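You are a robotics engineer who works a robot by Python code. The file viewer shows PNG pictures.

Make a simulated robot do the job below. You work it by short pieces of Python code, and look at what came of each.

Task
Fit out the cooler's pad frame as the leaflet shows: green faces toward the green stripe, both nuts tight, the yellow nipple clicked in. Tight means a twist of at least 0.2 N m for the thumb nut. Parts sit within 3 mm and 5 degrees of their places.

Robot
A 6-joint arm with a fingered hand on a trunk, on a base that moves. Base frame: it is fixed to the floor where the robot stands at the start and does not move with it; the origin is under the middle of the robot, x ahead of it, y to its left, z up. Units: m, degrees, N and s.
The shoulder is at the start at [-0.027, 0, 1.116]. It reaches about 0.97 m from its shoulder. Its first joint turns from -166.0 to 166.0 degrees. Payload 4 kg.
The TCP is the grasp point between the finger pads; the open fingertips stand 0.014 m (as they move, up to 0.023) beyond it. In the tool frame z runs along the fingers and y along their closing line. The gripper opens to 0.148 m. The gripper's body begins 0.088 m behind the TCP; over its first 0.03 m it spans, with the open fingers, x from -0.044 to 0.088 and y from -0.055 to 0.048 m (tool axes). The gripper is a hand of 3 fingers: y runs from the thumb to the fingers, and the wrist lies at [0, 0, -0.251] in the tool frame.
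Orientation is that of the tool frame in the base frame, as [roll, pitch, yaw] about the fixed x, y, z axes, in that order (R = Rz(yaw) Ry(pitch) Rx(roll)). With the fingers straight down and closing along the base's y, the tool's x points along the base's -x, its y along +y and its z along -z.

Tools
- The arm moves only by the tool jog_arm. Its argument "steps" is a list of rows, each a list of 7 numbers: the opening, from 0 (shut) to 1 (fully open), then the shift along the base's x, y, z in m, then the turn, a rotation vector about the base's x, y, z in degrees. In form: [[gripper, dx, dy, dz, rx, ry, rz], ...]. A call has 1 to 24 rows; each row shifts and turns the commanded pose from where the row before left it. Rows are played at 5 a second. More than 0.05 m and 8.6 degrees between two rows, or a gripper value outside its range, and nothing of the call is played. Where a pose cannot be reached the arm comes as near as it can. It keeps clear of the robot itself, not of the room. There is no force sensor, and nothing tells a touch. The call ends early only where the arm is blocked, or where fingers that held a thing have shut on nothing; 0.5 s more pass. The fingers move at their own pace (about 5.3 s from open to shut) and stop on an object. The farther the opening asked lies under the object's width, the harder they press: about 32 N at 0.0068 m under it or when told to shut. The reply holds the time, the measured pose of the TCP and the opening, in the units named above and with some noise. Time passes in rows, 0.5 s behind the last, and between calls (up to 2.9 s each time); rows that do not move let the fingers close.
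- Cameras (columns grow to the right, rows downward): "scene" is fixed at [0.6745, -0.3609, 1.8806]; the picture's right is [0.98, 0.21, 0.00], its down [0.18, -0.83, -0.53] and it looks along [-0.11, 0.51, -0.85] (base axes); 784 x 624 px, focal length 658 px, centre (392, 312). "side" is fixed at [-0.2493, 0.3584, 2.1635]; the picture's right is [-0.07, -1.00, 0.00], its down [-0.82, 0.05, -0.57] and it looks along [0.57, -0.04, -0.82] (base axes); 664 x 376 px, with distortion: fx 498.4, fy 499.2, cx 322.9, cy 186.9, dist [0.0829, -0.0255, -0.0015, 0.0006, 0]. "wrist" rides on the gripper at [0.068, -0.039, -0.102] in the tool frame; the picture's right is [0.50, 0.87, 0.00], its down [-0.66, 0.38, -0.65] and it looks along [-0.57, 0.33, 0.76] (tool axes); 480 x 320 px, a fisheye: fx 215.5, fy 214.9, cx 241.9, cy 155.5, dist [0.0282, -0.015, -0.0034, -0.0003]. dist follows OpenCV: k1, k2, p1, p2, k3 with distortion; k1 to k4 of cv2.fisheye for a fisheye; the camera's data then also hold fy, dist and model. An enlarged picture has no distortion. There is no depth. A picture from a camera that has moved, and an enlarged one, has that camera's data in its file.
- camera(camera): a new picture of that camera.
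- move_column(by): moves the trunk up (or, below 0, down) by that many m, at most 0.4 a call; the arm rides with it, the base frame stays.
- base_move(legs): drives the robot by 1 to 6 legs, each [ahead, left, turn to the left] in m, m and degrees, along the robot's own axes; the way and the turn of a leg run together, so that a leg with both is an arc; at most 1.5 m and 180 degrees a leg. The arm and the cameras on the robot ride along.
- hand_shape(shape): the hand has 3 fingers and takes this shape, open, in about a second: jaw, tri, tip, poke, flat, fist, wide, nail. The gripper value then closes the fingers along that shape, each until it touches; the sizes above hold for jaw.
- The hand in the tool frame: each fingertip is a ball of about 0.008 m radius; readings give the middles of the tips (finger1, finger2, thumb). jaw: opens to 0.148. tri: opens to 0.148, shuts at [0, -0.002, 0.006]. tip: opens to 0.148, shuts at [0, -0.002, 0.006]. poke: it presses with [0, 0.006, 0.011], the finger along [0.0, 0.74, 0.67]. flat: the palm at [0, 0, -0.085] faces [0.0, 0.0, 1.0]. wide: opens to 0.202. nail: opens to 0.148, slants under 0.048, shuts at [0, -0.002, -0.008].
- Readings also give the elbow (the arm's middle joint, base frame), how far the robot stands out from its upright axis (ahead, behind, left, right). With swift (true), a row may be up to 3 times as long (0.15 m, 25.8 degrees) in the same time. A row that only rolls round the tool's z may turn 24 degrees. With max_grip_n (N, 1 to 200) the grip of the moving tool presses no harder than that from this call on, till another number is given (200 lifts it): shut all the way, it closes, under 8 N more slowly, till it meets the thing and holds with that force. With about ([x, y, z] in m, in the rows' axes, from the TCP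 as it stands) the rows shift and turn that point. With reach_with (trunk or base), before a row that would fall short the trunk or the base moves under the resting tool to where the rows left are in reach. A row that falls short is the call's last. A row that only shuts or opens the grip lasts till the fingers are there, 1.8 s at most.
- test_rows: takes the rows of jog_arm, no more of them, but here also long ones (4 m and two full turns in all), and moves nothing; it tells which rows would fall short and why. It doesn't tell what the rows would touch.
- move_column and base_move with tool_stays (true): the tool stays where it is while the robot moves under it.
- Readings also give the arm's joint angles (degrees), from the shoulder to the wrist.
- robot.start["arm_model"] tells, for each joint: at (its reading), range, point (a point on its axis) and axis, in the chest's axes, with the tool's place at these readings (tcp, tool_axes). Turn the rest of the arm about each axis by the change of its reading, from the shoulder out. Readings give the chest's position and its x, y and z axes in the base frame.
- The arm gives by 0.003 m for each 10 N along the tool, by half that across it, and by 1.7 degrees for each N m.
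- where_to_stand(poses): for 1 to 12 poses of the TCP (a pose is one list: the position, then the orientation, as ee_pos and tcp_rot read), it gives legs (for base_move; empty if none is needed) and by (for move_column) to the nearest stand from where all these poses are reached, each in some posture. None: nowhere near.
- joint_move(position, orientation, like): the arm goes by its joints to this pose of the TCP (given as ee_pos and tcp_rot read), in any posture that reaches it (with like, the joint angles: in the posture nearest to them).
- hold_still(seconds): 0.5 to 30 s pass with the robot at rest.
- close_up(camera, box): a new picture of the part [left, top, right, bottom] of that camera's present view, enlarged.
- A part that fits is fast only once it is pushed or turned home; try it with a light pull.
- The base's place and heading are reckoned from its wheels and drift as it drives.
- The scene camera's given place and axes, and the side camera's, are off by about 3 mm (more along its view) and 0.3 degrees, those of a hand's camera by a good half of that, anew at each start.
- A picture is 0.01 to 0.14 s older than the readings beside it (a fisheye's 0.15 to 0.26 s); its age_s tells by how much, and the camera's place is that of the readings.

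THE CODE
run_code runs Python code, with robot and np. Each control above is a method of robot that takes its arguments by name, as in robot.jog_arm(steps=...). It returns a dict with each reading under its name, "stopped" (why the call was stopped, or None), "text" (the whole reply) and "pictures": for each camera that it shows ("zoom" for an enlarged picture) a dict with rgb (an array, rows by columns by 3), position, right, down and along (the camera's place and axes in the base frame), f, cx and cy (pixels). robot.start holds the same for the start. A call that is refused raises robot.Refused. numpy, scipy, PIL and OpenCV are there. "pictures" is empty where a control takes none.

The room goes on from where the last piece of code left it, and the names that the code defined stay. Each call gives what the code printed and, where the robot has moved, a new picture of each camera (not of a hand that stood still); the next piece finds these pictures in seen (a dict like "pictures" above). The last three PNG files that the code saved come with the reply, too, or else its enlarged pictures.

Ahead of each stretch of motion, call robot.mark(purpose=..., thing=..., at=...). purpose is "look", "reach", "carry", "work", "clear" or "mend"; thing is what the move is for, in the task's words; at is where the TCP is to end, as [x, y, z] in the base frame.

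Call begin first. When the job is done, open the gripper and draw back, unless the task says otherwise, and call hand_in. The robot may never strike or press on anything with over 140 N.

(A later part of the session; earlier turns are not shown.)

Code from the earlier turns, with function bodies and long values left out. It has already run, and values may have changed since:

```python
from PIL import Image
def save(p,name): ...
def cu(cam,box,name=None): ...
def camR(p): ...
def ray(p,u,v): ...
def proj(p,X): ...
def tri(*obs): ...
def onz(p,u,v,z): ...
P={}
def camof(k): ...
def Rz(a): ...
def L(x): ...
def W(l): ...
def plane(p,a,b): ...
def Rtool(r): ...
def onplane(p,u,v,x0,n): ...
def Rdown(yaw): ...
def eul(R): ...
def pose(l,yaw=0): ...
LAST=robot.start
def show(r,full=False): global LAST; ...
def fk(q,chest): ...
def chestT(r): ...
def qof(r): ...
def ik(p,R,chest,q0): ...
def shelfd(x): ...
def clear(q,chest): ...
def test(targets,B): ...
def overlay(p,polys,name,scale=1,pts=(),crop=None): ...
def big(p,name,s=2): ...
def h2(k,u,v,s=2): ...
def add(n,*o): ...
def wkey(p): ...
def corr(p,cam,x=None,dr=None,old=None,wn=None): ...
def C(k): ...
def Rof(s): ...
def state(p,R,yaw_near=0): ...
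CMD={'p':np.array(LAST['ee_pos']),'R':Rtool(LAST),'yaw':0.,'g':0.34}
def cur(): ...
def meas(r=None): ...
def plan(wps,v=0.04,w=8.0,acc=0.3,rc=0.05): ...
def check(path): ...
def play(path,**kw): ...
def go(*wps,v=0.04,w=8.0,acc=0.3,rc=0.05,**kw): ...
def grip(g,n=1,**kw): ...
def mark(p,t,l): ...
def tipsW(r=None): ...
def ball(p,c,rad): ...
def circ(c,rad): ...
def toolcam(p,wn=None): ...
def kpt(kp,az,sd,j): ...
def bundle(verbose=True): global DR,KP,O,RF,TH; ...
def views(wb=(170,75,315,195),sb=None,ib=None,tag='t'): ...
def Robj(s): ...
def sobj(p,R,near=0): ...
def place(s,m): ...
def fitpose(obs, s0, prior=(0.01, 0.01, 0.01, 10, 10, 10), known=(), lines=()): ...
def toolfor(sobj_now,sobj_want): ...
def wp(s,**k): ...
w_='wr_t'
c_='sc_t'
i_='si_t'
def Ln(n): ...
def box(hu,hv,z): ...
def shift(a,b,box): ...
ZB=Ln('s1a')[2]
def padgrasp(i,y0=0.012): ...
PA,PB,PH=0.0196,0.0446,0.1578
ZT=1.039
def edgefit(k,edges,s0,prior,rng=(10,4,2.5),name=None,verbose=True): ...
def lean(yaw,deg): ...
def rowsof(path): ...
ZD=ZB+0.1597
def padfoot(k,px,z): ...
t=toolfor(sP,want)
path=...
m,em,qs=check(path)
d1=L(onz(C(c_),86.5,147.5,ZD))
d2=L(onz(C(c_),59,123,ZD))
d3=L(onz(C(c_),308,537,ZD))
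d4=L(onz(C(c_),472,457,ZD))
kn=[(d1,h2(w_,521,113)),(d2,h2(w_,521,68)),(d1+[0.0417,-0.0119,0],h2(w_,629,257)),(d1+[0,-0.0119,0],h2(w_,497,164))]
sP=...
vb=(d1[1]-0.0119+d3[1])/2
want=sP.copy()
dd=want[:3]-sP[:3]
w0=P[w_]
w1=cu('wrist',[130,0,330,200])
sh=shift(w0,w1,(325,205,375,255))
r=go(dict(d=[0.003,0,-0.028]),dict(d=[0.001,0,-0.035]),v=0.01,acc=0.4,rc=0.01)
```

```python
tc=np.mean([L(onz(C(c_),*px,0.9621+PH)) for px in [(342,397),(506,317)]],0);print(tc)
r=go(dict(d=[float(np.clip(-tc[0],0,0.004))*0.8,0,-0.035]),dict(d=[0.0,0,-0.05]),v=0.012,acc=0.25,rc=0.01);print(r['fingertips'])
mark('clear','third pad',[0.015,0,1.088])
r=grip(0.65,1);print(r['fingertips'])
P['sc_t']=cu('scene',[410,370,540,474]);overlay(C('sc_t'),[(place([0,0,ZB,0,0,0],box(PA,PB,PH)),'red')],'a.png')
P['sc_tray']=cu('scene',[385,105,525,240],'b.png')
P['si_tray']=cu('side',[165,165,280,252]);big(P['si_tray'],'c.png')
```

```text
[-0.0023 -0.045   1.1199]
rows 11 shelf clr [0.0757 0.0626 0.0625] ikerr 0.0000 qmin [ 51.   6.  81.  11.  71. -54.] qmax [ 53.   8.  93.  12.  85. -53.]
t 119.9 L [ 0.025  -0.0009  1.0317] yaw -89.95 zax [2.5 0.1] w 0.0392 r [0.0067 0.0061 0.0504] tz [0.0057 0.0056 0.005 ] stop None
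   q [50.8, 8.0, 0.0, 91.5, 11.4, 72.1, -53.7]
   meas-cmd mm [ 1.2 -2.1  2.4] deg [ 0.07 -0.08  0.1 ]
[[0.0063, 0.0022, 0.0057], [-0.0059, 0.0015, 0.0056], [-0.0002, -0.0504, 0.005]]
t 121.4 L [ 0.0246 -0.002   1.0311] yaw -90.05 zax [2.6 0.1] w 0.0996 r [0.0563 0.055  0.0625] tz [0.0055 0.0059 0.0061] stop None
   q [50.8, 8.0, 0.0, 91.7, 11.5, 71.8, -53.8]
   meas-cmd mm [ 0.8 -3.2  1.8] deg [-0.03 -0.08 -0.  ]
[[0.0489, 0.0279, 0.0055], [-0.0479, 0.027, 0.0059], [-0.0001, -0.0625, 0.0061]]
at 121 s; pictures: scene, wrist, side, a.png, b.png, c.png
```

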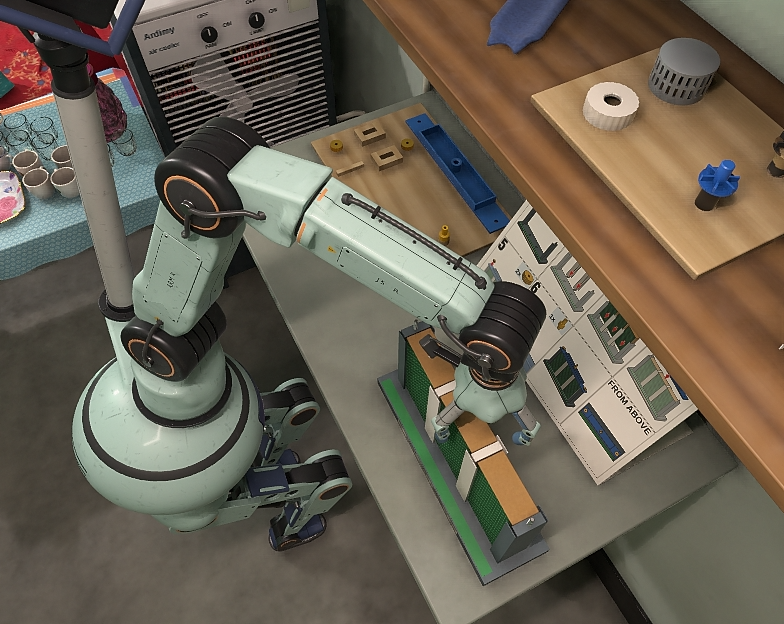

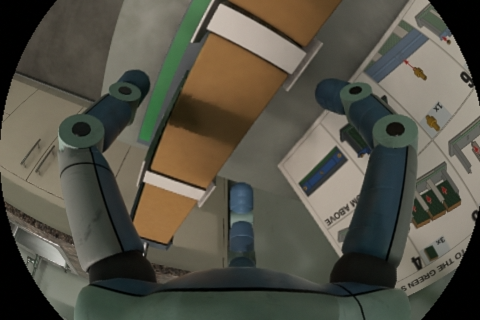

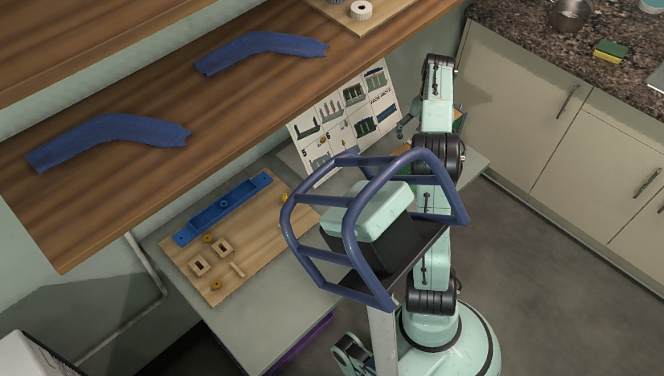

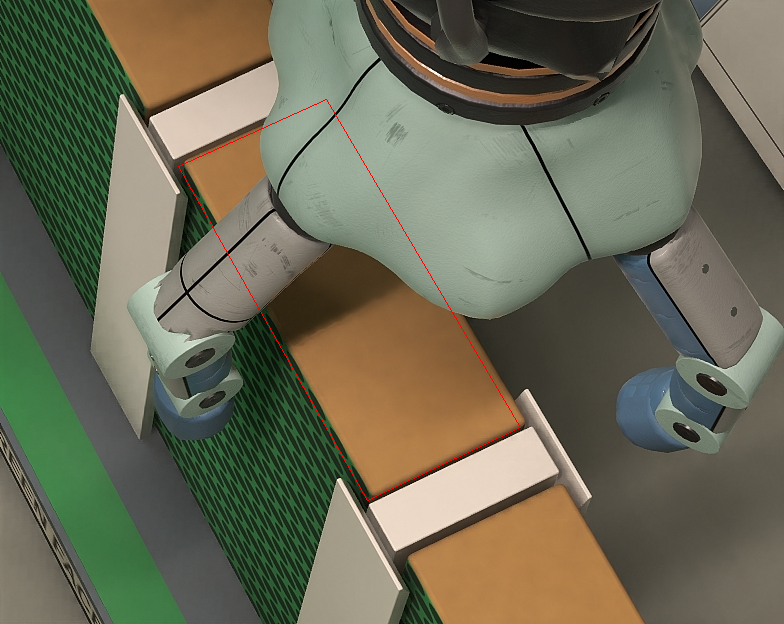

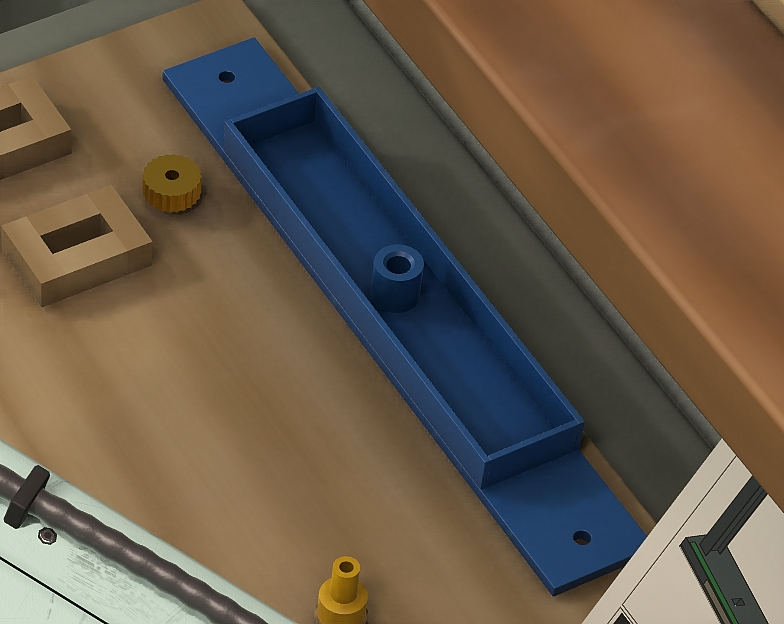

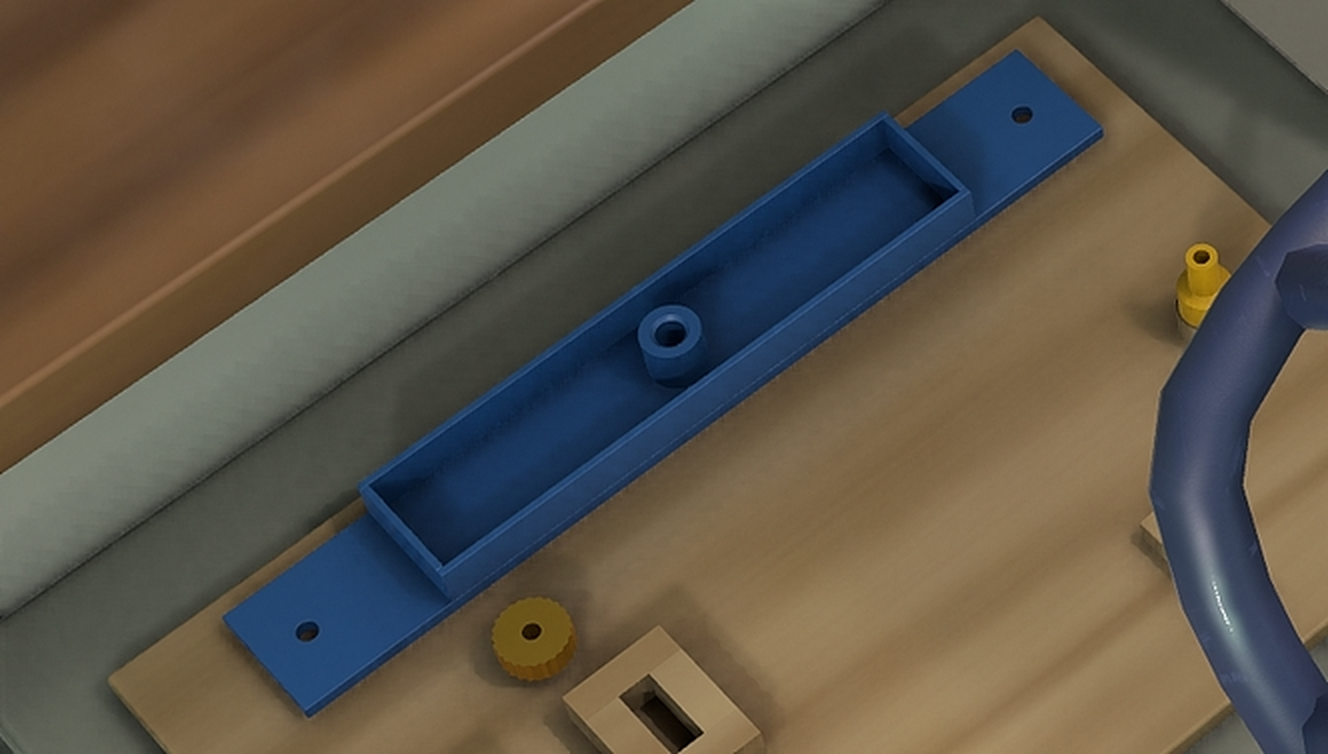

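```python
c,i='sc_tray','si_tray'
add('trayh',(c,582,537.5),h2(i,1022.5,114.5));add('trayh2',(c,227,76.5),h2(i,307.5,631));add('nut2',(c,172,175),h2(i,532,631.5));add('nip',(c,346.5,566.5),h2(i,1201.5,257))
add('boss',(c,399,262),h2(i,670,331),h2('si_boss',282.5,464))
add('tw1',(c,225,123),h2(i,443,577));add('tw2',(c,317,87.5),h2(i,359,486));add('tw3',(c,584,421),h2(i,887,112));add('tw4',(c,485,461),h2(i,970,191))
add('trayc3',(c,163,71),h2(i,308,712))
X=bundle(False);ZB=Ln('s1a')[2];ZT=Ln('wP2b')[2];print(ZB,ZT)
hA,hB=Ln('trayh'),Ln('trayh2');ce=(hA+hB)/2;dv=hB-hA;tyaw=np.degrees(np.arctan2(-dv[0],dv[1]));print(ce,tyaw,np.linalg.norm(dv))
for n in ['trayc','trayc2','trayc3','tw1','tw2','tw3','tw4','boss']: print(n,(Ln(n)-ce)@Rz(tyaw))
for n in ['nut1','nut2','nip','stud1','stud2','p3bot']: print(n,Ln(n))
def dia(k,x,px): q=C(k);return px*((x-q['position'])@q['along'])/q['f']
print('hole',dia('sc_nip',X['trayh'],23.5),'nut',dia('sc_div',X['nut1'],77),'nuthole',dia('sc_div',X['nut1'],19),'stud',dia('sc_post1',X['stud1'],26),'nip stem',dia('sc_nip',X['nip'],36),'collar',dia('sc_nip',X['nip'],64),'boss',dia('sc_tray',X['boss'],50))
print('nip collar top z',[ (z,L(onz(C('sc_nip'),359,414,z))) for z in (0.895,0.9)],'collar bottom',[ (z,L(onz(C('sc_nip'),357,437,z))) for z in (0.88,0.885)])
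print('wall',L(onz(C('sc_tray'),600,305,0.861)),L(onz(C('si_tray'),220,160,0.861)))
print('leaflet top-left',L(tri((C('wr_sh'),473,198),(C('wr_sh'),473,198.01),(C('sc_full'),527,199))[0]))
```

```text
wn [ 0.2749 -0.0715  1.1913] [ 0.1715  0.5944 -0.0334] [0.0473 0.026  0.0018]
wn [ 0.2754 -0.0692  1.3113] [-0.0438 -0.6398  0.2963] [-0.0557 -0.0504 -0.0112]
wn [0.3697 0.6018 1.133 ] [ 0.2196 -0.008   0.123 ] [ 0.0074 -0.0136  0.0072]
wn [0.4196 0.5377 1.1695] [-0.2095 -0.0584  0.0758] [-0.0257 -0.0234 -0.0166]
wn [0.4934 0.6208 1.1513] [ 0.1059  0.0655 -0.0741] [ 0.0053 -0.0044  0.0033]
wn [0.4992 0.4321 1.151 ] [ 0.0028  0.0346 -0.1853] [-0.0107  0.0362  0.0032]
wn [0.5149 0.218  1.1636] [0.0363 0.0097 0.0664] [0.0162 0.0289 0.0477]
wn [ 0.694  -0.1039  1.1252] [-0.1674 -0.0358 -0.2222] [0.0051 0.0235 0.0005]
scene [-2.2597  0.654   2.104 ] [-0.124  -0.0533 -0.1648] [1.1813 1.1694 1.4276]
side [-1.0361  1.0007 -1.734 ] [-0.0305 -0.2021  0.0136] [1.4975 1.454  1.557 ]
wrist [-0.5105  1.3663  2.7756] [ 0.0918  0.0146 -0.1794] [0.2388 0.9814 1.152 ]
drift [ 1.6828 -1.179 ] -0.2308758852472156 KP [ 0.0089  0.0583 -0.0415  0.0483 -0.0094  0.0598 -0.0424  0.0424 -0.0135] cost 77.26062587863225 296
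[ 0.7007 -0.0032  0.    ] 37.850474876470216
p3a [0.1165 0.445  1.0267] [0.5 0.5 1.6] [[-0.1, 2.6], [0.1, 0.2], [1.4, 0.6], [1.6, 1.0]]
0.8782221726364867 1.0390160293581567
[0.2953 0.5461 0.8738] 1.6244319072196236 0.3145286720563389
trayc [-0.0258 -0.1759 -0.0006]
trayc2 [ 0.0244  0.175  -0.0002]
trayc3 [-0.0256  0.1746 -0.    ]
tw1 [-0.0253  0.1146  0.0175]
tw2 [0.0234 0.1148 0.0183]
tw3 [ 0.0238 -0.1153  0.019 ]
tw4 [-0.025  -0.1149  0.019 ]
boss [-0.0003 -0.0001  0.0208]
nut1 [0.0973 0.7097 0.8831]
nut2 [0.234  0.6481 0.8832]
nip [0.1858 0.3936 0.9106]
stud1 [-0.0002  0.1574  1.0612]
stud2 [ 0.     -0.1571  1.0618]
p3bot [0.1216 0.3567 0.8688]
hole 0.007678378438029798 nut 0.027060940694877394 nuthole 0.006677374976658058 stud 0.00627350744470152 nip stem 0.011260554406477776 collar 0.020018763389293825 boss 0.02211850822292449
nip collar top z [(0.895, array([0.1843, 0.391 , 0.895 ])), (0.9, array([0.1821, 0.3876, 0.9   ]))] collar bottom [(0.88, array([0.1859, 0.3931, 0.88  ])), (0.885, array([0.1837, 0.3898, 0.885 ]))]
wall [0.3826 0.5109 0.861 ] [0.3757 0.5963 0.861 ]
leaflet top-left [0.2045 0.2404 1.1762]
at 121 s; pictures: none, as the robot has not moved
```

```python
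yw=tyaw-90;tp=ce+Rz(yw)@[0,0.022,0];print(tp)
mark('reach','blue top tray',[tp[0],tp[1],0.889])
r=go(dict(l=[0.014,0.001,1.088],g=0.7),dict(l=[-0.005,0.24,1.088]),dict(l=[0.09,0.43,1.02],yaw=yw,a=0,b=-1.5),dict(l=[tp[0]-0.001,tp[1]+0.002,0.96]),dict(z=0.925),rc=[0.025,0.05,0.08,0.025],v=0.042,acc=0.25)
print(r['stands out'],r['fingertips'])
views(wb=(100,0,380,220),sb=[395,85,525,189],ib=[165,165,280,252])
```

```text
[0.3172 0.5467 0.8738]
rows 22 shelf clr [0.0791 0.0753 0.075 ] ikerr 0.0000 qmin [-20. -19.  45.  -4.  67. -54.] qmax [ 52.  42. 112.  11.  83.  19.]
t 126.3 L [0.3165 0.5466 0.9253] yaw -88.15 zax [ 1.31 -0.16] w 0.1008 r [0.06   0.06   0.0591] tz [0.0056 0.0052 0.0064] stop None
   q [-19.8, 42.0, 0.0, 46.4, -4.4, 79.7, 18.1]
   meas-cmd mm [ 0.3 -2.1  0.3] deg [ 0.23 -0.16  0.19]
[0.653, 0.316, 0.33, 0.26] [[0.052, 0.0299, 0.0056], [-0.052, 0.03, 0.0052], [-0.0001, -0.0591, 0.0064]]
tool by cam [  0.3158   0.546    0.9244 -88.2111  -0.0451  -1.2976] cmd [  0.3162   0.5487   0.925  -88.3756   0.      -1.5   ]
at 126 s; pictures: scene, wrist, side, a.png, b.png, c.png
```

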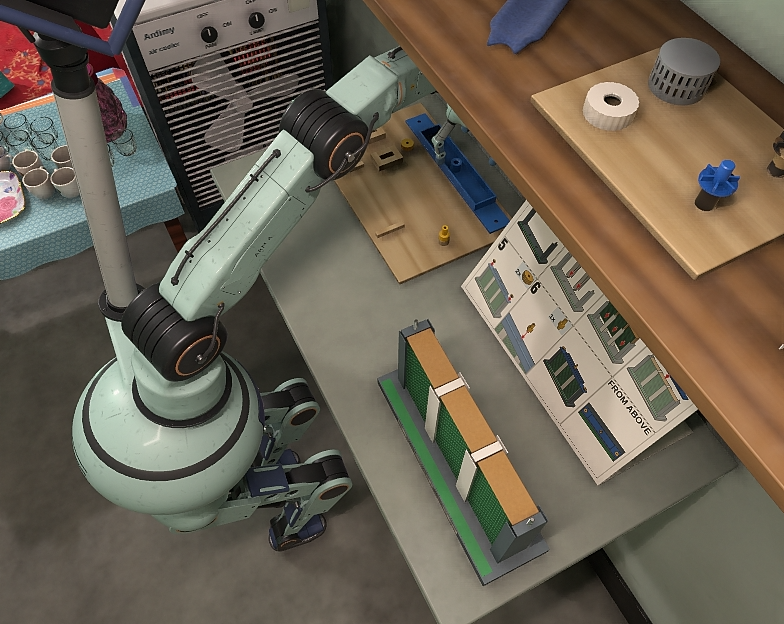

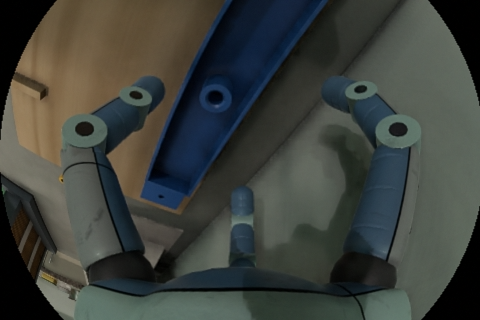

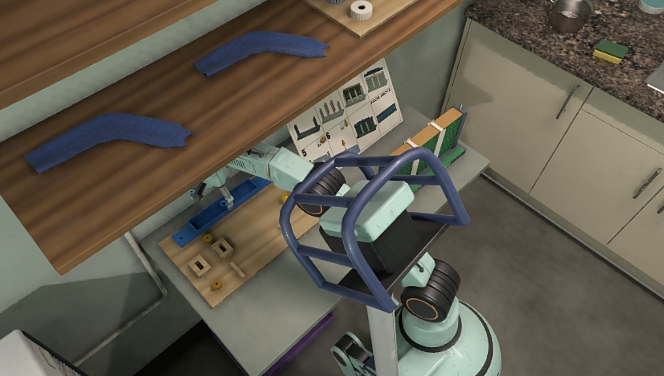

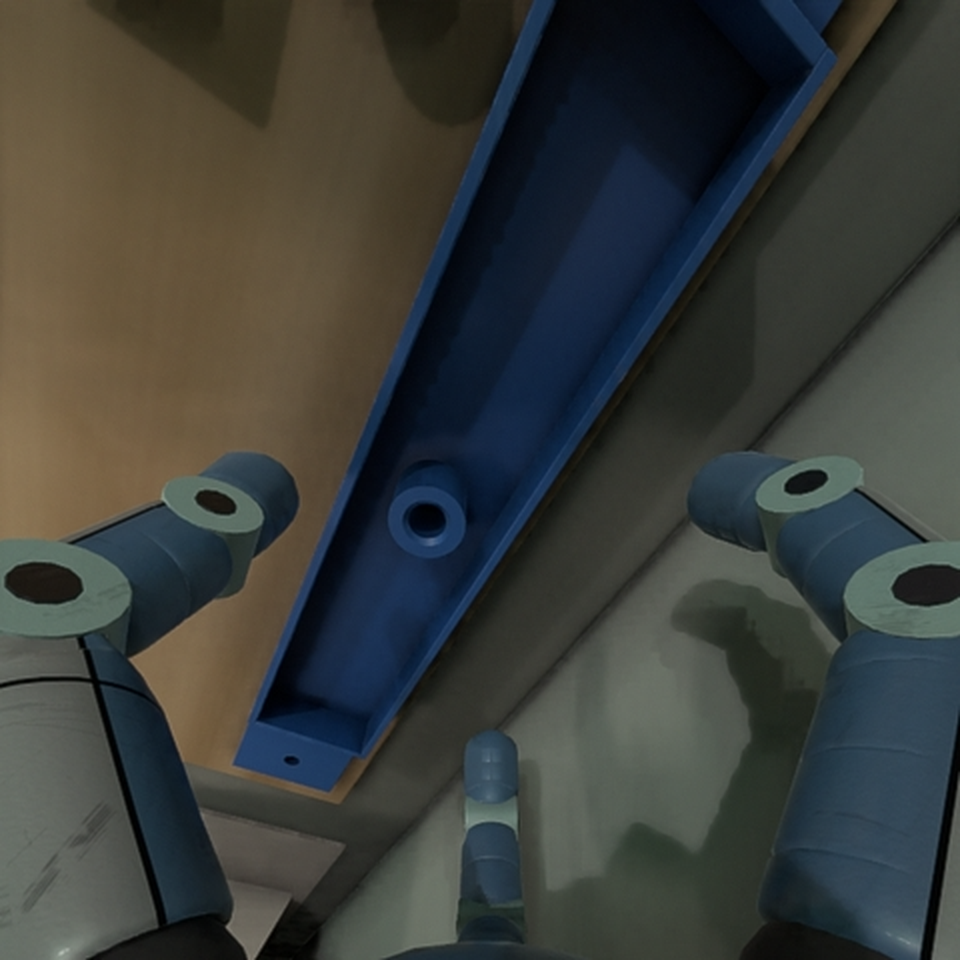

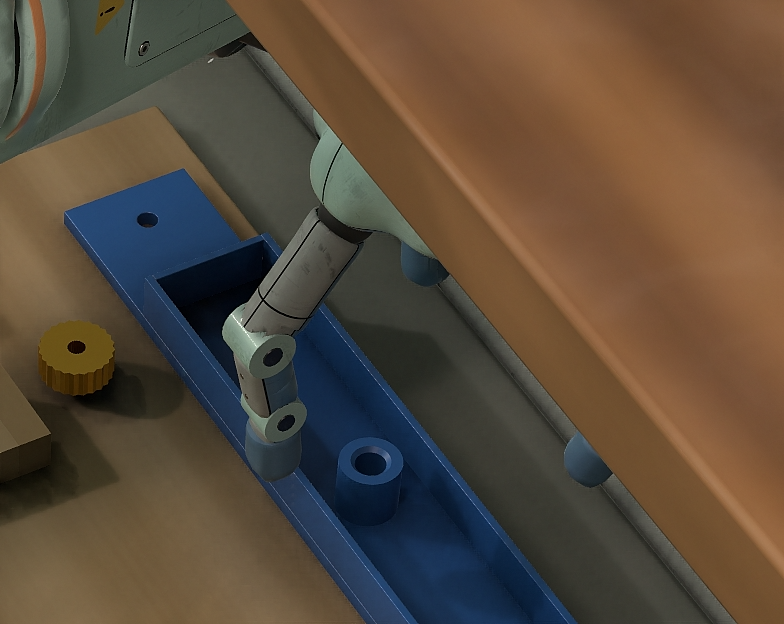

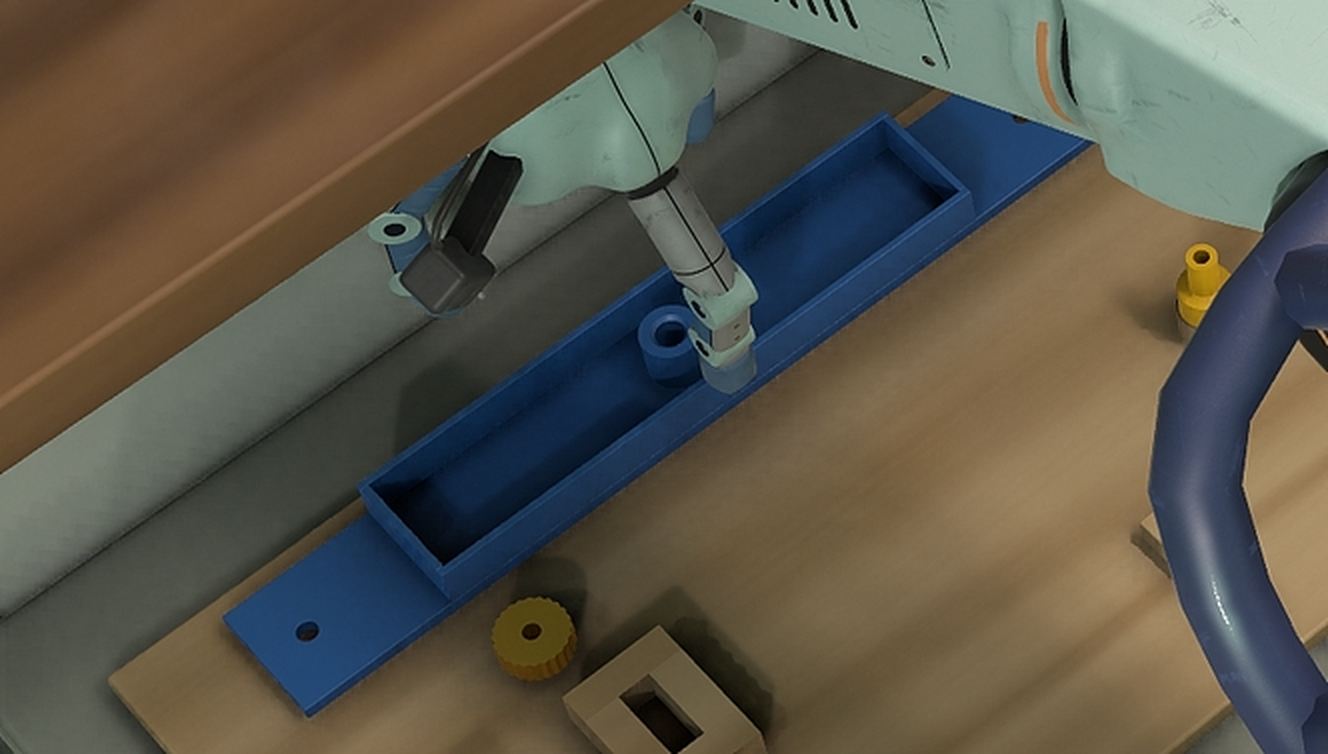

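```python
ds=[]
for n,u,v in [('boss',427,521),('trayh',291.5,760.5),('tw2',836,56)]:
    ds.append(L(onz(C(w_),*h2('',u,v)[1:],Ln(n)[2]))-Ln(n));print(n,ds[-1]*1000)
tcam=state(*toolcam(P[w_]),CMD['yaw']);e=tp+ds[0]-tcam[:3];print(e);assert np.abs(e[:2]).max()<0.004
r=go(dict(d=[0.6*e[0],0.6*e[1],0.8895-cur()[2]]),v=0.012,acc=0.35)
r=grip(0,3,max_grip_n=12);print(r['fingertips'])
views(wb=(100,0,380,220),sb=[385,105,525,240],ib=[165,165,280,252])
```

```text
boss [-1.2328  2.5071  0.    ]
trayh [-1.5702  4.7974  0.    ]
tw2 [-0.6036 -0.8264  0.    ]
[ 0.0002  0.0032 -0.0506]
rows 5 shelf clr [0.1527 0.2034 0.2031] ikerr 0.0000 qmin [-20.  42.  48.  -5.  74.  19.] qmax [-20.  43.  51.  -4.  78.  19.]
t 127.5 L [0.318  0.5478 0.8898] yaw -88.15 zax [ 1.31 -0.16] w 0.1008 r [0.06   0.06   0.0591] tz [0.0056 0.0052 0.0064] stop None
   q [-19.7, 43.2, 0.0, 49.8, -4.5, 75.0, 18.4]
   meas-cmd mm [ 1.6 -2.8  0.3] deg [ 0.23 -0.16  0.19]
t 132.3 L [0.318  0.548  0.8899] yaw -88.15 zax [ 1.41 -0.15] w 0.0483 r [0.007  0.0068 0.0561] tz [0.0045 0.0052 0.0059] stop None
   q [-19.7, 43.2, 0.0, 49.8, -4.4, 75.0, 18.4]
   meas-cmd mm [ 1.6 -2.6  0.4] deg [ 0.23 -0.15  0.09]
[[0.0048, 0.0051, 0.0045], [-0.006, 0.0033, 0.0052], [0.0005, -0.0561, 0.0059]]
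tool by cam [  0.3175   0.5483   0.8906 -88.0816  -0.1294  -1.4352] cmd [  0.3164   0.5506   0.8895 -88.3756   0.      -1.5   ]
at 132 s; pictures: scene, wrist, side, a.png, b.png, c.png
```

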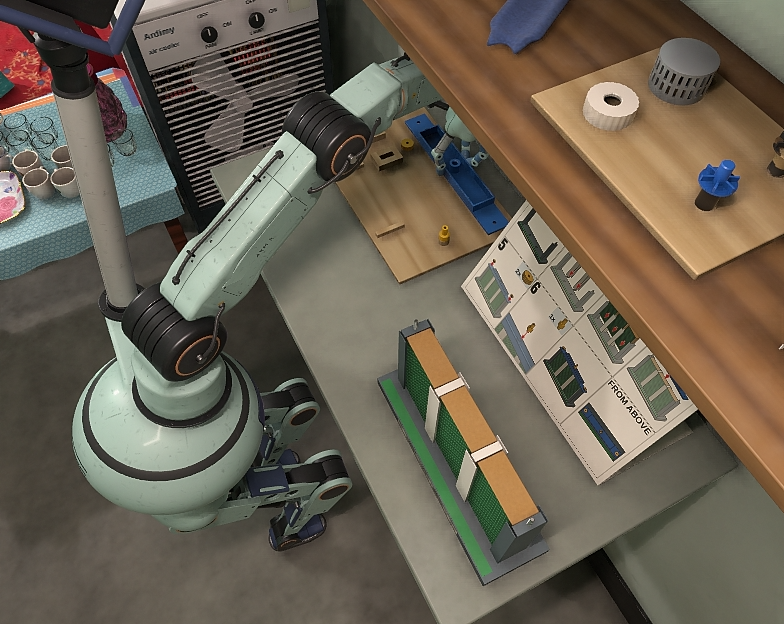

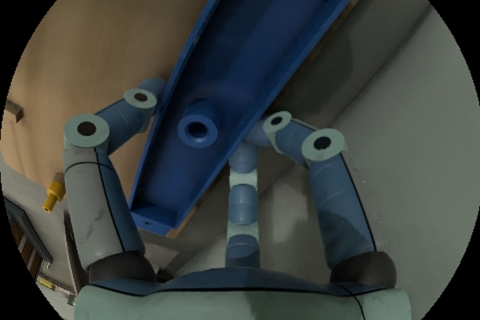

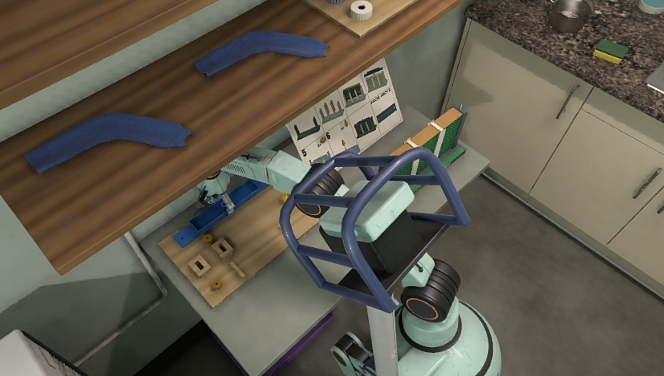

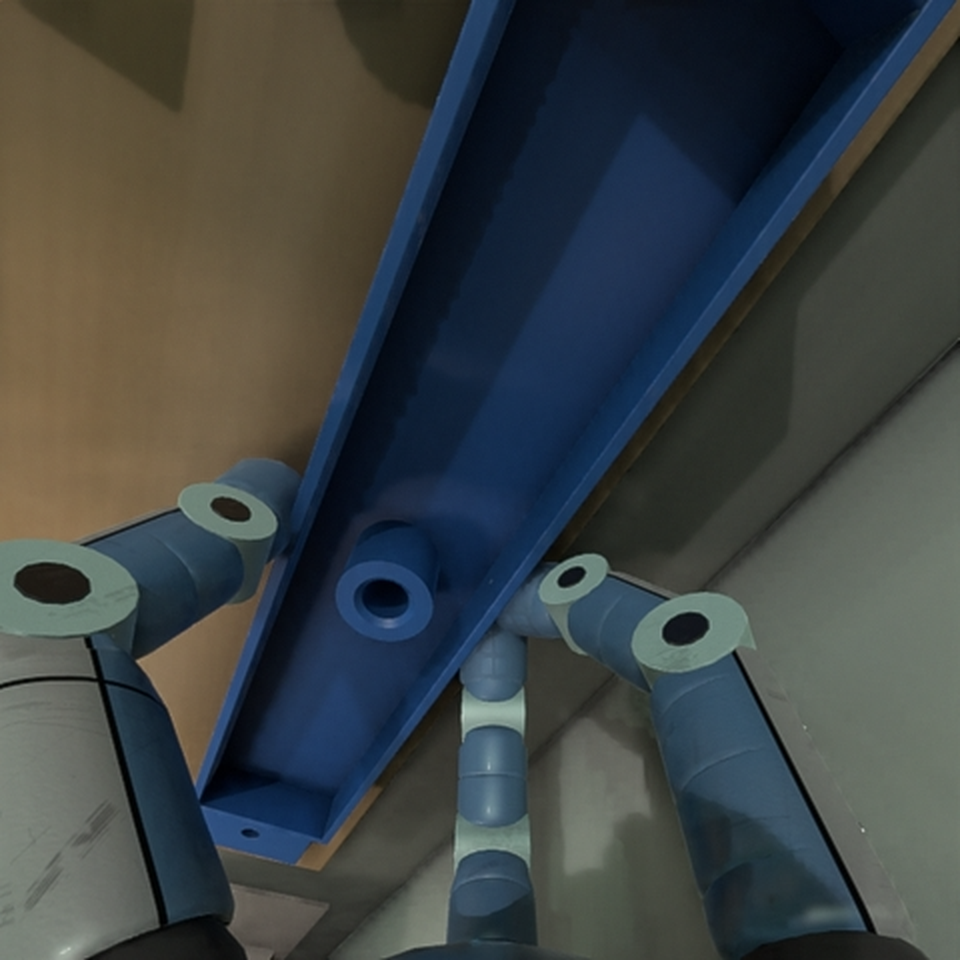

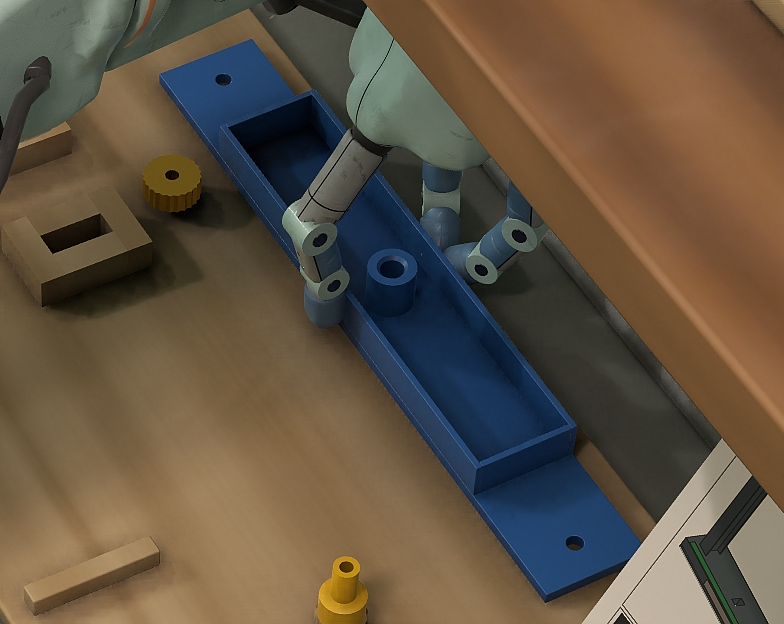

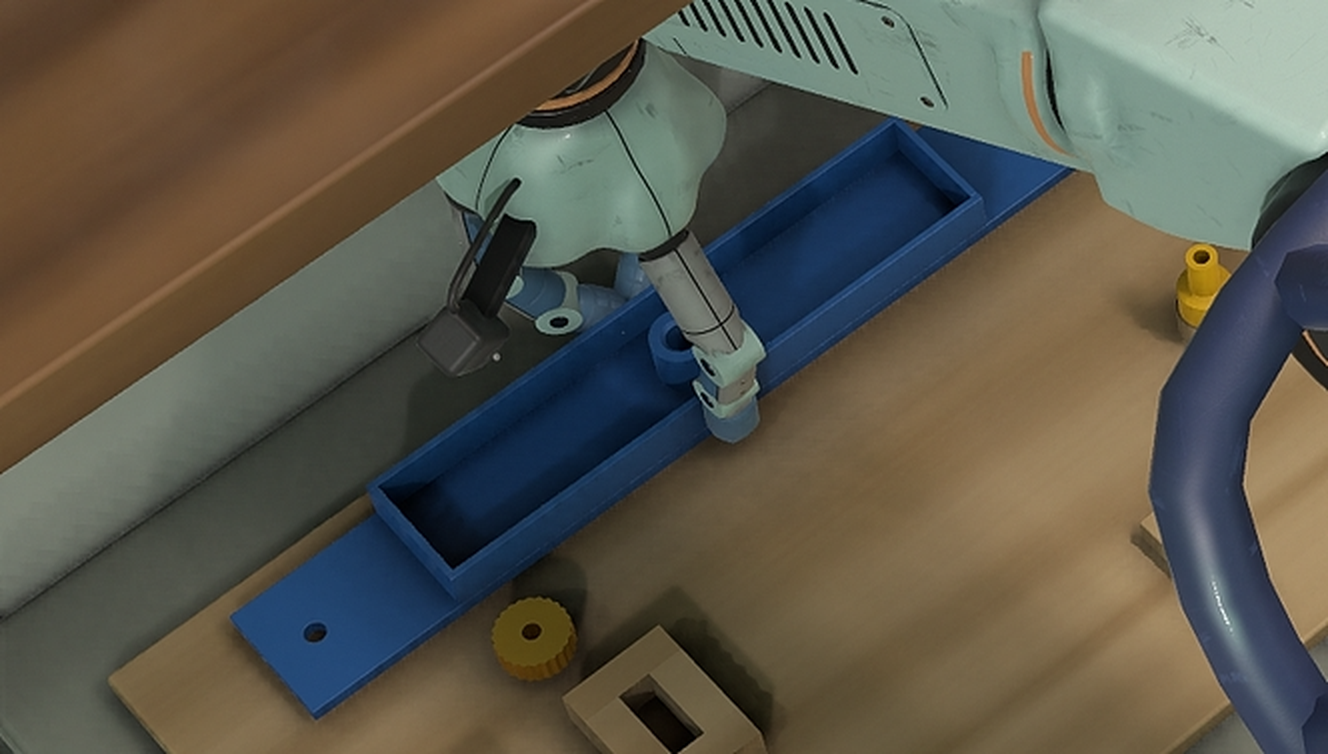

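```python
mark('carry','blue top tray',[0.026,0,1.06])
r=go(dict(d=[-0.008,0,0.058]),v=0.014,acc=0.3);print(r['fingertips'])
views(wb=(100,0,380,220),sb=[385,85,525,220],ib=[160,158,275,245])
```

```text
rows 7 shelf clr [0.1402 0.1769 0.1766] ikerr 0.0000 qmin [-21.  40.  47.  -5.  75.  19.] qmax [-20.  42.  51.  -5.  81.  19.]
t 134.0 L [0.3098 0.5485 0.9476] yaw -88.15 zax [ 1.41 -0.15] w 0.0478 r [0.0067 0.008  0.0561] tz [0.0051 0.0047 0.0059] stop None
   q [-20.4, 40.2, 0.0, 46.3, -4.5, 81.6, 18.5]
   meas-cmd mm [ 1.5 -2.1  0.1] deg [ 0.23 -0.15  0.09]
[[0.0051, 0.0043, 0.0051], [-0.0071, 0.0036, 0.0047], [0.0005, -0.0561, 0.0059]]
tool by cam [  0.3086   0.5477   0.9472 -88.0991  -0.0391  -1.3784] cmd [  0.3084   0.5506   0.9475 -88.3756   0.      -1.5   ]
at 134 s; pictures: scene, wrist, side, a.png, b.png, c.png
```

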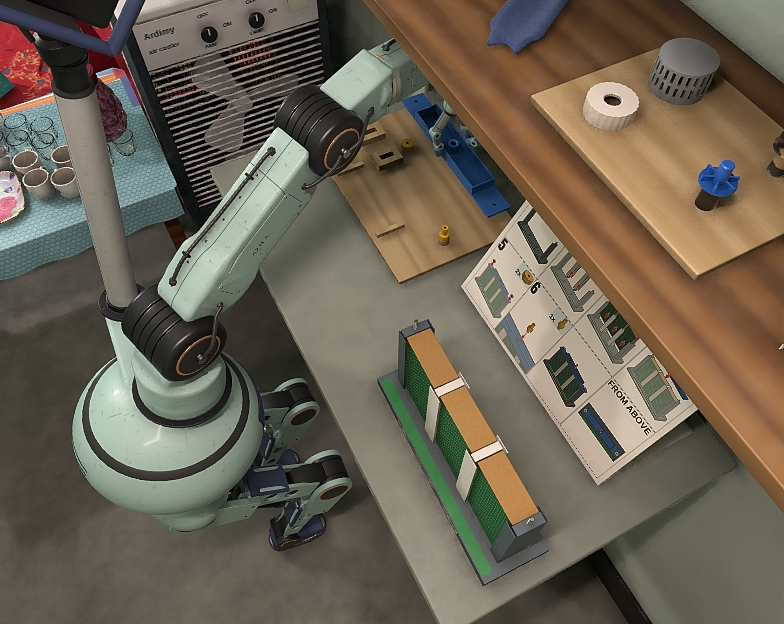

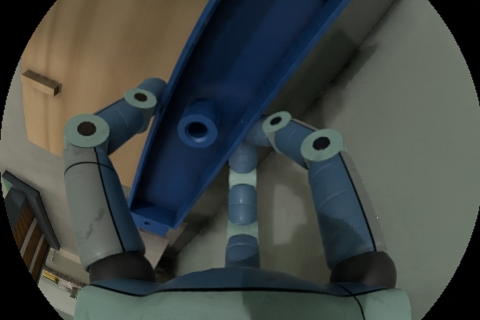

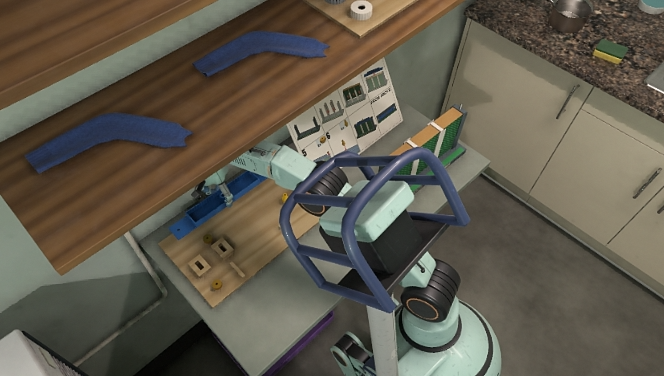

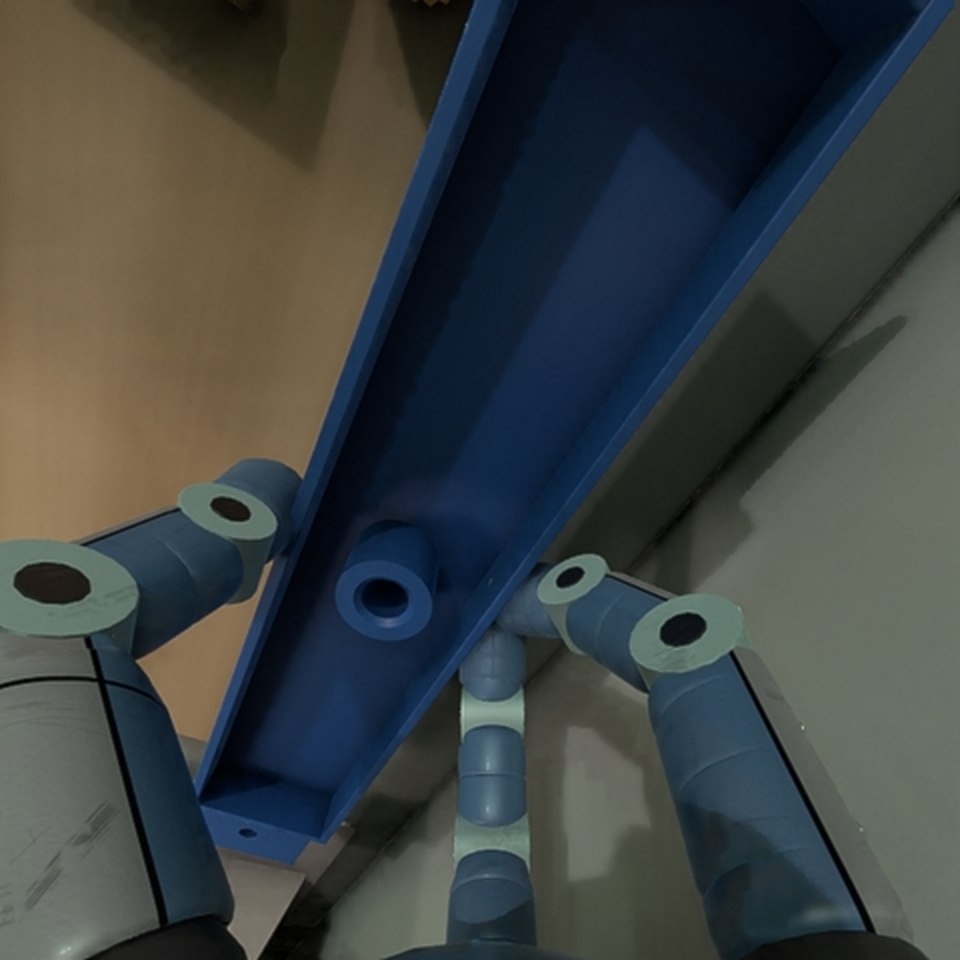

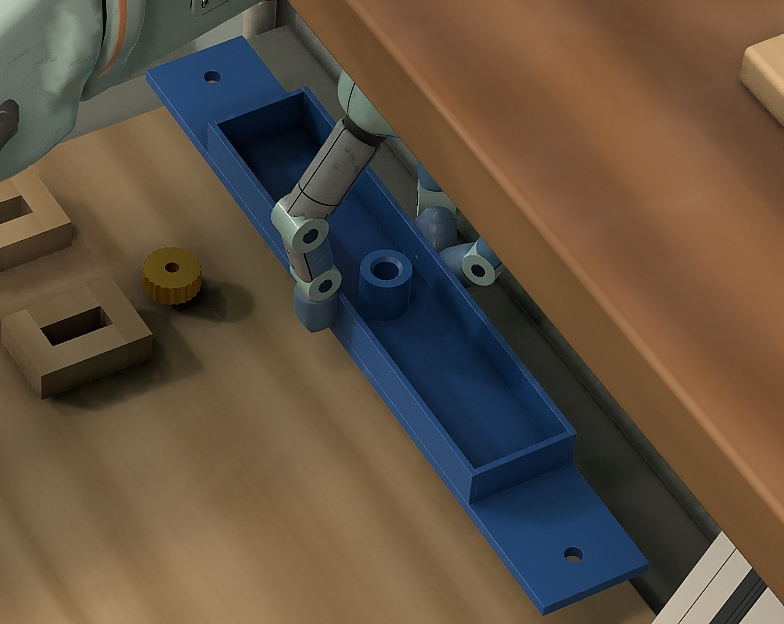

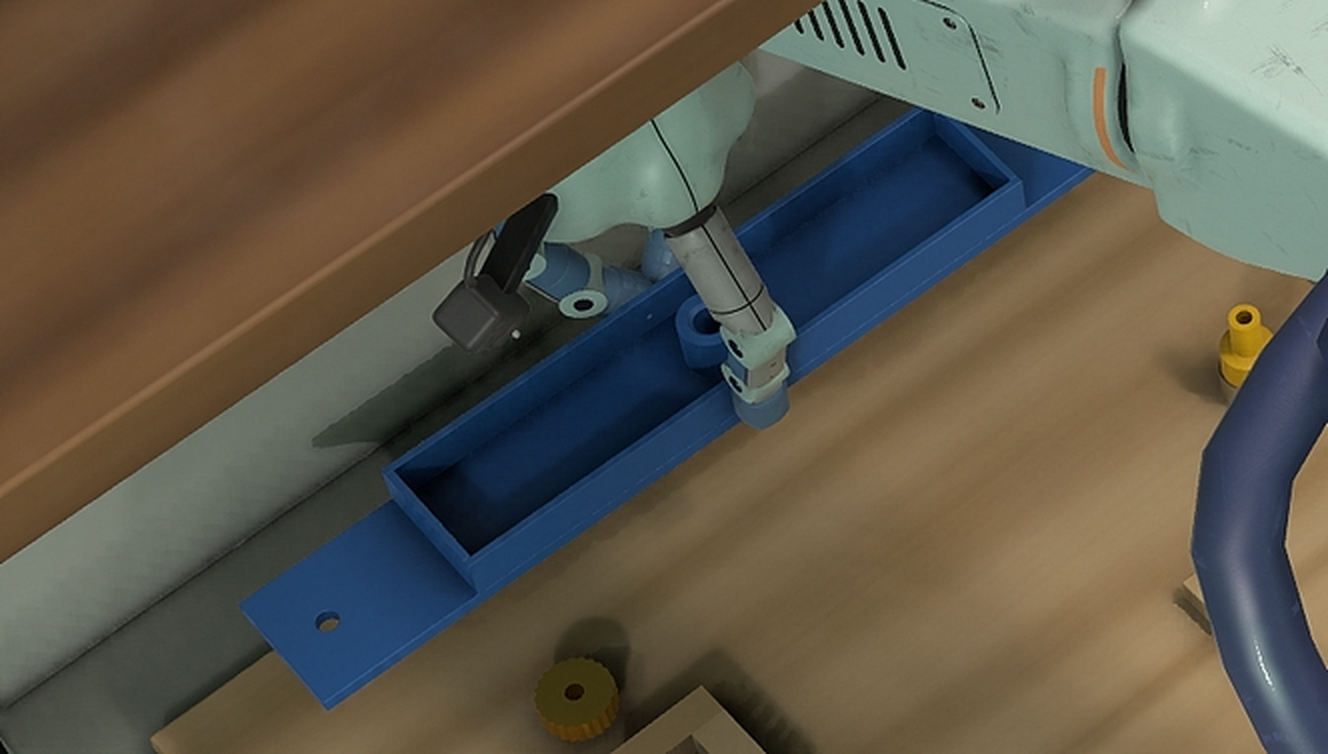

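```python
HV=0.15725;TW=0.0185
sT=fitpose([((0,HV,0),(c_,212.5,76.5)),((0,-HV,0),(c_,573.5,554)),((0,0,0.021),(c_,386.5,268)),((-.025,.175,0),(c_,146,71)),((.025,.175,0),(c_,242,36)),((.025,-.175,0),(c_,649,567)),((-.025,-.175,0),(c_,544,610)),((.025,-.115,TW),(c_,577,434)),((-.025,-.115,TW),(c_,472,475)),
((0,HV,0),h2(i_,328,621)),((.025,.175,0),h2(i_,239,606)),((-.025,.175,0),h2(i_,328,705)),((.025,.115,TW),h2(i_,382,471)),((-.025,-.115,TW),h2(i_,1022,179)),
((0,0,0.021),h2(w_,384,600)),((0,-HV,0),h2(w_,248,833))],[0.283,0.546,0.932,1.2,0,0])
ZS=1.0615
want=np.array([-0.0005,0.0,ZS+0.005+0.005,0,0,sT[5]]);t=toolfor(sT,want);print(t,'wrist',L(W(t[:3])-0.251*Rof(t)[:,2]))
path=plan([dict(l=[0.09,0.515,1.01]),dict(l=[0.008,0.42,1.097],yaw=t[3],a=t[4],b=t[5]),dict(l=[0.016,0.05,1.097]),wp(t)],v=0.036,acc=0.2,rc=[0.08,0.04,0.025]);print(np.round(path[:,:4],3));m,em,qs=check(path)
def housing(q,chest):
    p,R,e,j4,w=fk(q,chest);ax=(j4-w)/np.linalg.norm(j4-w);sd=np.cross(-R[:,2],ax);sd/=np.linalg.norm(sd);up=np.cross(ax,sd)
    pts=[w+sd*s+0.0375*(np.cos(a)*ax+np.sin(a)*up) for a in np.linspace(0,6.29,30) for s in (-0.038,0.038)]+[w+ax*t+sd*a*0.033+up*b*0.036 for t in np.linspace(0.04,0.33,30) for a in (-1,1) for b in (-1,1)]
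    return min(shelfd(x) for x in pts)
print([round(housing(q,chestT(LAST)),3) for q in qs])
```

```text
pose [ 0.2827  0.5446  0.9317  1.0688  0.6176 -0.4248] sd [0.0002 0.0002 0.0003 0.0521 0.0692 0.3634] 
 wn [ 1.1031  0.1914 -0.8838] [0.0713 0.0378 0.0087] 
 res [-0.3  0.9 -0.2  1.9  0.2 -0.3 -0.6 -0.5  0.3  0.4 -0.2 -2.4 -0.9 -1.9  0.7 -0.1  0.4  0.9  0.6  0.5  0.8 -0.5 -1.1 -0.7  0.3 -0.3  0.5  1.   0.
  1.2  0.4 -1.7]
[  0.0252   0.0056   1.0872 -89.4386  -0.6374  -1.4883] wrist [0.0187 0.0084 1.3381]
[[  0.302   0.549   0.949 -88.376]
 [  0.288   0.547   0.953 -88.376]
 [  0.268   0.544   0.959 -88.376]
 [  0.24    0.54    0.967 -88.376]
 [  0.206   0.534   0.977 -88.376]
 [  0.172   0.528   0.986 -88.376]
 [  0.139   0.522   0.997 -88.394]
 [  0.108   0.511   1.011 -88.472]
 [  0.08    0.495   1.027 -88.614]
 [  0.057   0.476   1.046 -88.815]
 [  0.037   0.454   1.066 -89.061]
 [  0.019   0.43    1.085 -89.295]
 [  0.01    0.397   1.096 -89.424]
 [  0.009   0.362   1.097 -89.439]
 [  0.01    0.326   1.097 -89.439]
 [  0.011   0.29    1.097 -89.439]
 [  0.012   0.254   1.097 -89.439]
 [  0.012   0.219   1.097 -89.439]
 [  0.013   0.183   1.097 -89.439]
 [  0.014   0.147   1.097 -89.439]
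 [  0.015   0.111   1.097 -89.439]
 [  0.015   0.075   1.097 -89.439]
 [  0.017   0.047   1.095 -89.439]
 [  0.021   0.026   1.092 -89.439]
 [  0.024   0.012   1.089 -89.439]
 [  0.025   0.006   1.087 -89.439]]
rows 26 shelf clr [0.0714 0.0608 0.0605] ikerr 0.0000 qmin [-26. -20.  50.  -6.  67. -52.] qmax [ 51.  38. 109.  10.  81.  26.]
[np.float64(0.095), np.float64(0.083), np.float64(0.07), np.float64(0.057), np.float64(0.049), np.float64(0.046), np.float64(0.045), np.float64(0.045), np.float64(0.043), np.float64(0.037), np.float64(0.022), np.float64(0.015), np.float64(0.019), np.float64(0.024), np.float64(0.026), np.float64(0.022), np.float64(0.018), np.float64(0.016), np.float64(0.014), np.float64(0.014), np.float64(0.013), np.float64(0.013), np.float64(0.013), np.float64(0.012), np.float64(0.012), np.float64(0.012)]
at 134 s; pictures: none, as the robot has not moved
```

```python
want=np.array([-0.0005,-0.001,ZS+0.005+0.005,0,0.35,sT[5]]);t=toolfor(sT,want)
path=plan([dict(l=[0.09,0.515,1.008]),dict(l=[0.004,0.42,1.097],yaw=t[3],a=t[4],b=t[5]),dict(l=[0.014,0.05,1.097]),wp(t)],v=0.04,acc=0.2,rc=[0.08,0.04,0.025]);m,em,qs=check(path);hc=min(housing(q,chestT(LAST)) for q in qs);print(hc)
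assert hc>0.01 and len(path)<=24
r=play(path);print(r['fingertips'])
def trayviews():
    P['sc_h1']=cu('scene',[355,270,485,374]);P['sc_h2']=cu('scene',[470,470,600,574]);P['wr_t']=cu('wrist',[200,0,380,60]);P['wr_u']=cu('wrist',[110,170,200,260]);P['si_t']=cu('side',[405,75,515,137])
    print('tool by cam',state(*toolcam(P['wr_t']),CMD['yaw']),'cmd',cur())
trayviews()
zt=want[2]
overlay(C('sc_h1'),[(circ([0,0.1574,zt],0.0038),'red')],'a.png');overlay(C('sc_h2'),[(circ([0,-0.1571,zt],0.0038),'red')],'b.png')
im=Image.new('RGB',(1624,480));im.paste(Image.fromarray(P['wr_t']['rgb']),(0,0));im.paste(Image.fromarray(P['wr_u']['rgb']),(480,0));im.paste(Image.fromarray(P['si_t']['rgb']),(960,0));im.save('c.png')
```

```text
rows 24 shelf clr [0.0737 0.0634 0.0631] ikerr 0.0000 qmin [-26. -21.  51.  -6.  67. -52.] qmax [ 51.  38. 110.  10.  81.  26.]
0.011801328536876182
t 139.2 L [0.0259 0.0036 1.0885] yaw -89.34 zax [ 1.3  -0.29] w 0.0472 r [0.0076 0.0076 0.0574] tz [0.0052 0.0047 0.0046] stop None
   q [50.8, 6.9, 0.0, 83.4, 9.8, 81.5, -52.3]
   meas-cmd mm [ 0.7 -1.   1.2] deg [0.09 0.   0.18]
[[0.0063, 0.0043, 0.0052], [-0.0064, 0.0041, 0.0047], [-0.0006, -0.0574, 0.0046]]
tool by cam [  0.0257   0.002    1.0872 -89.4711  -0.2705  -1.358 ] cmd [  0.0252   0.0045   1.0873 -89.4419  -0.2875  -1.4883]
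at 139 s; pictures: scene, wrist, side, a.png, b.png, c.png
```

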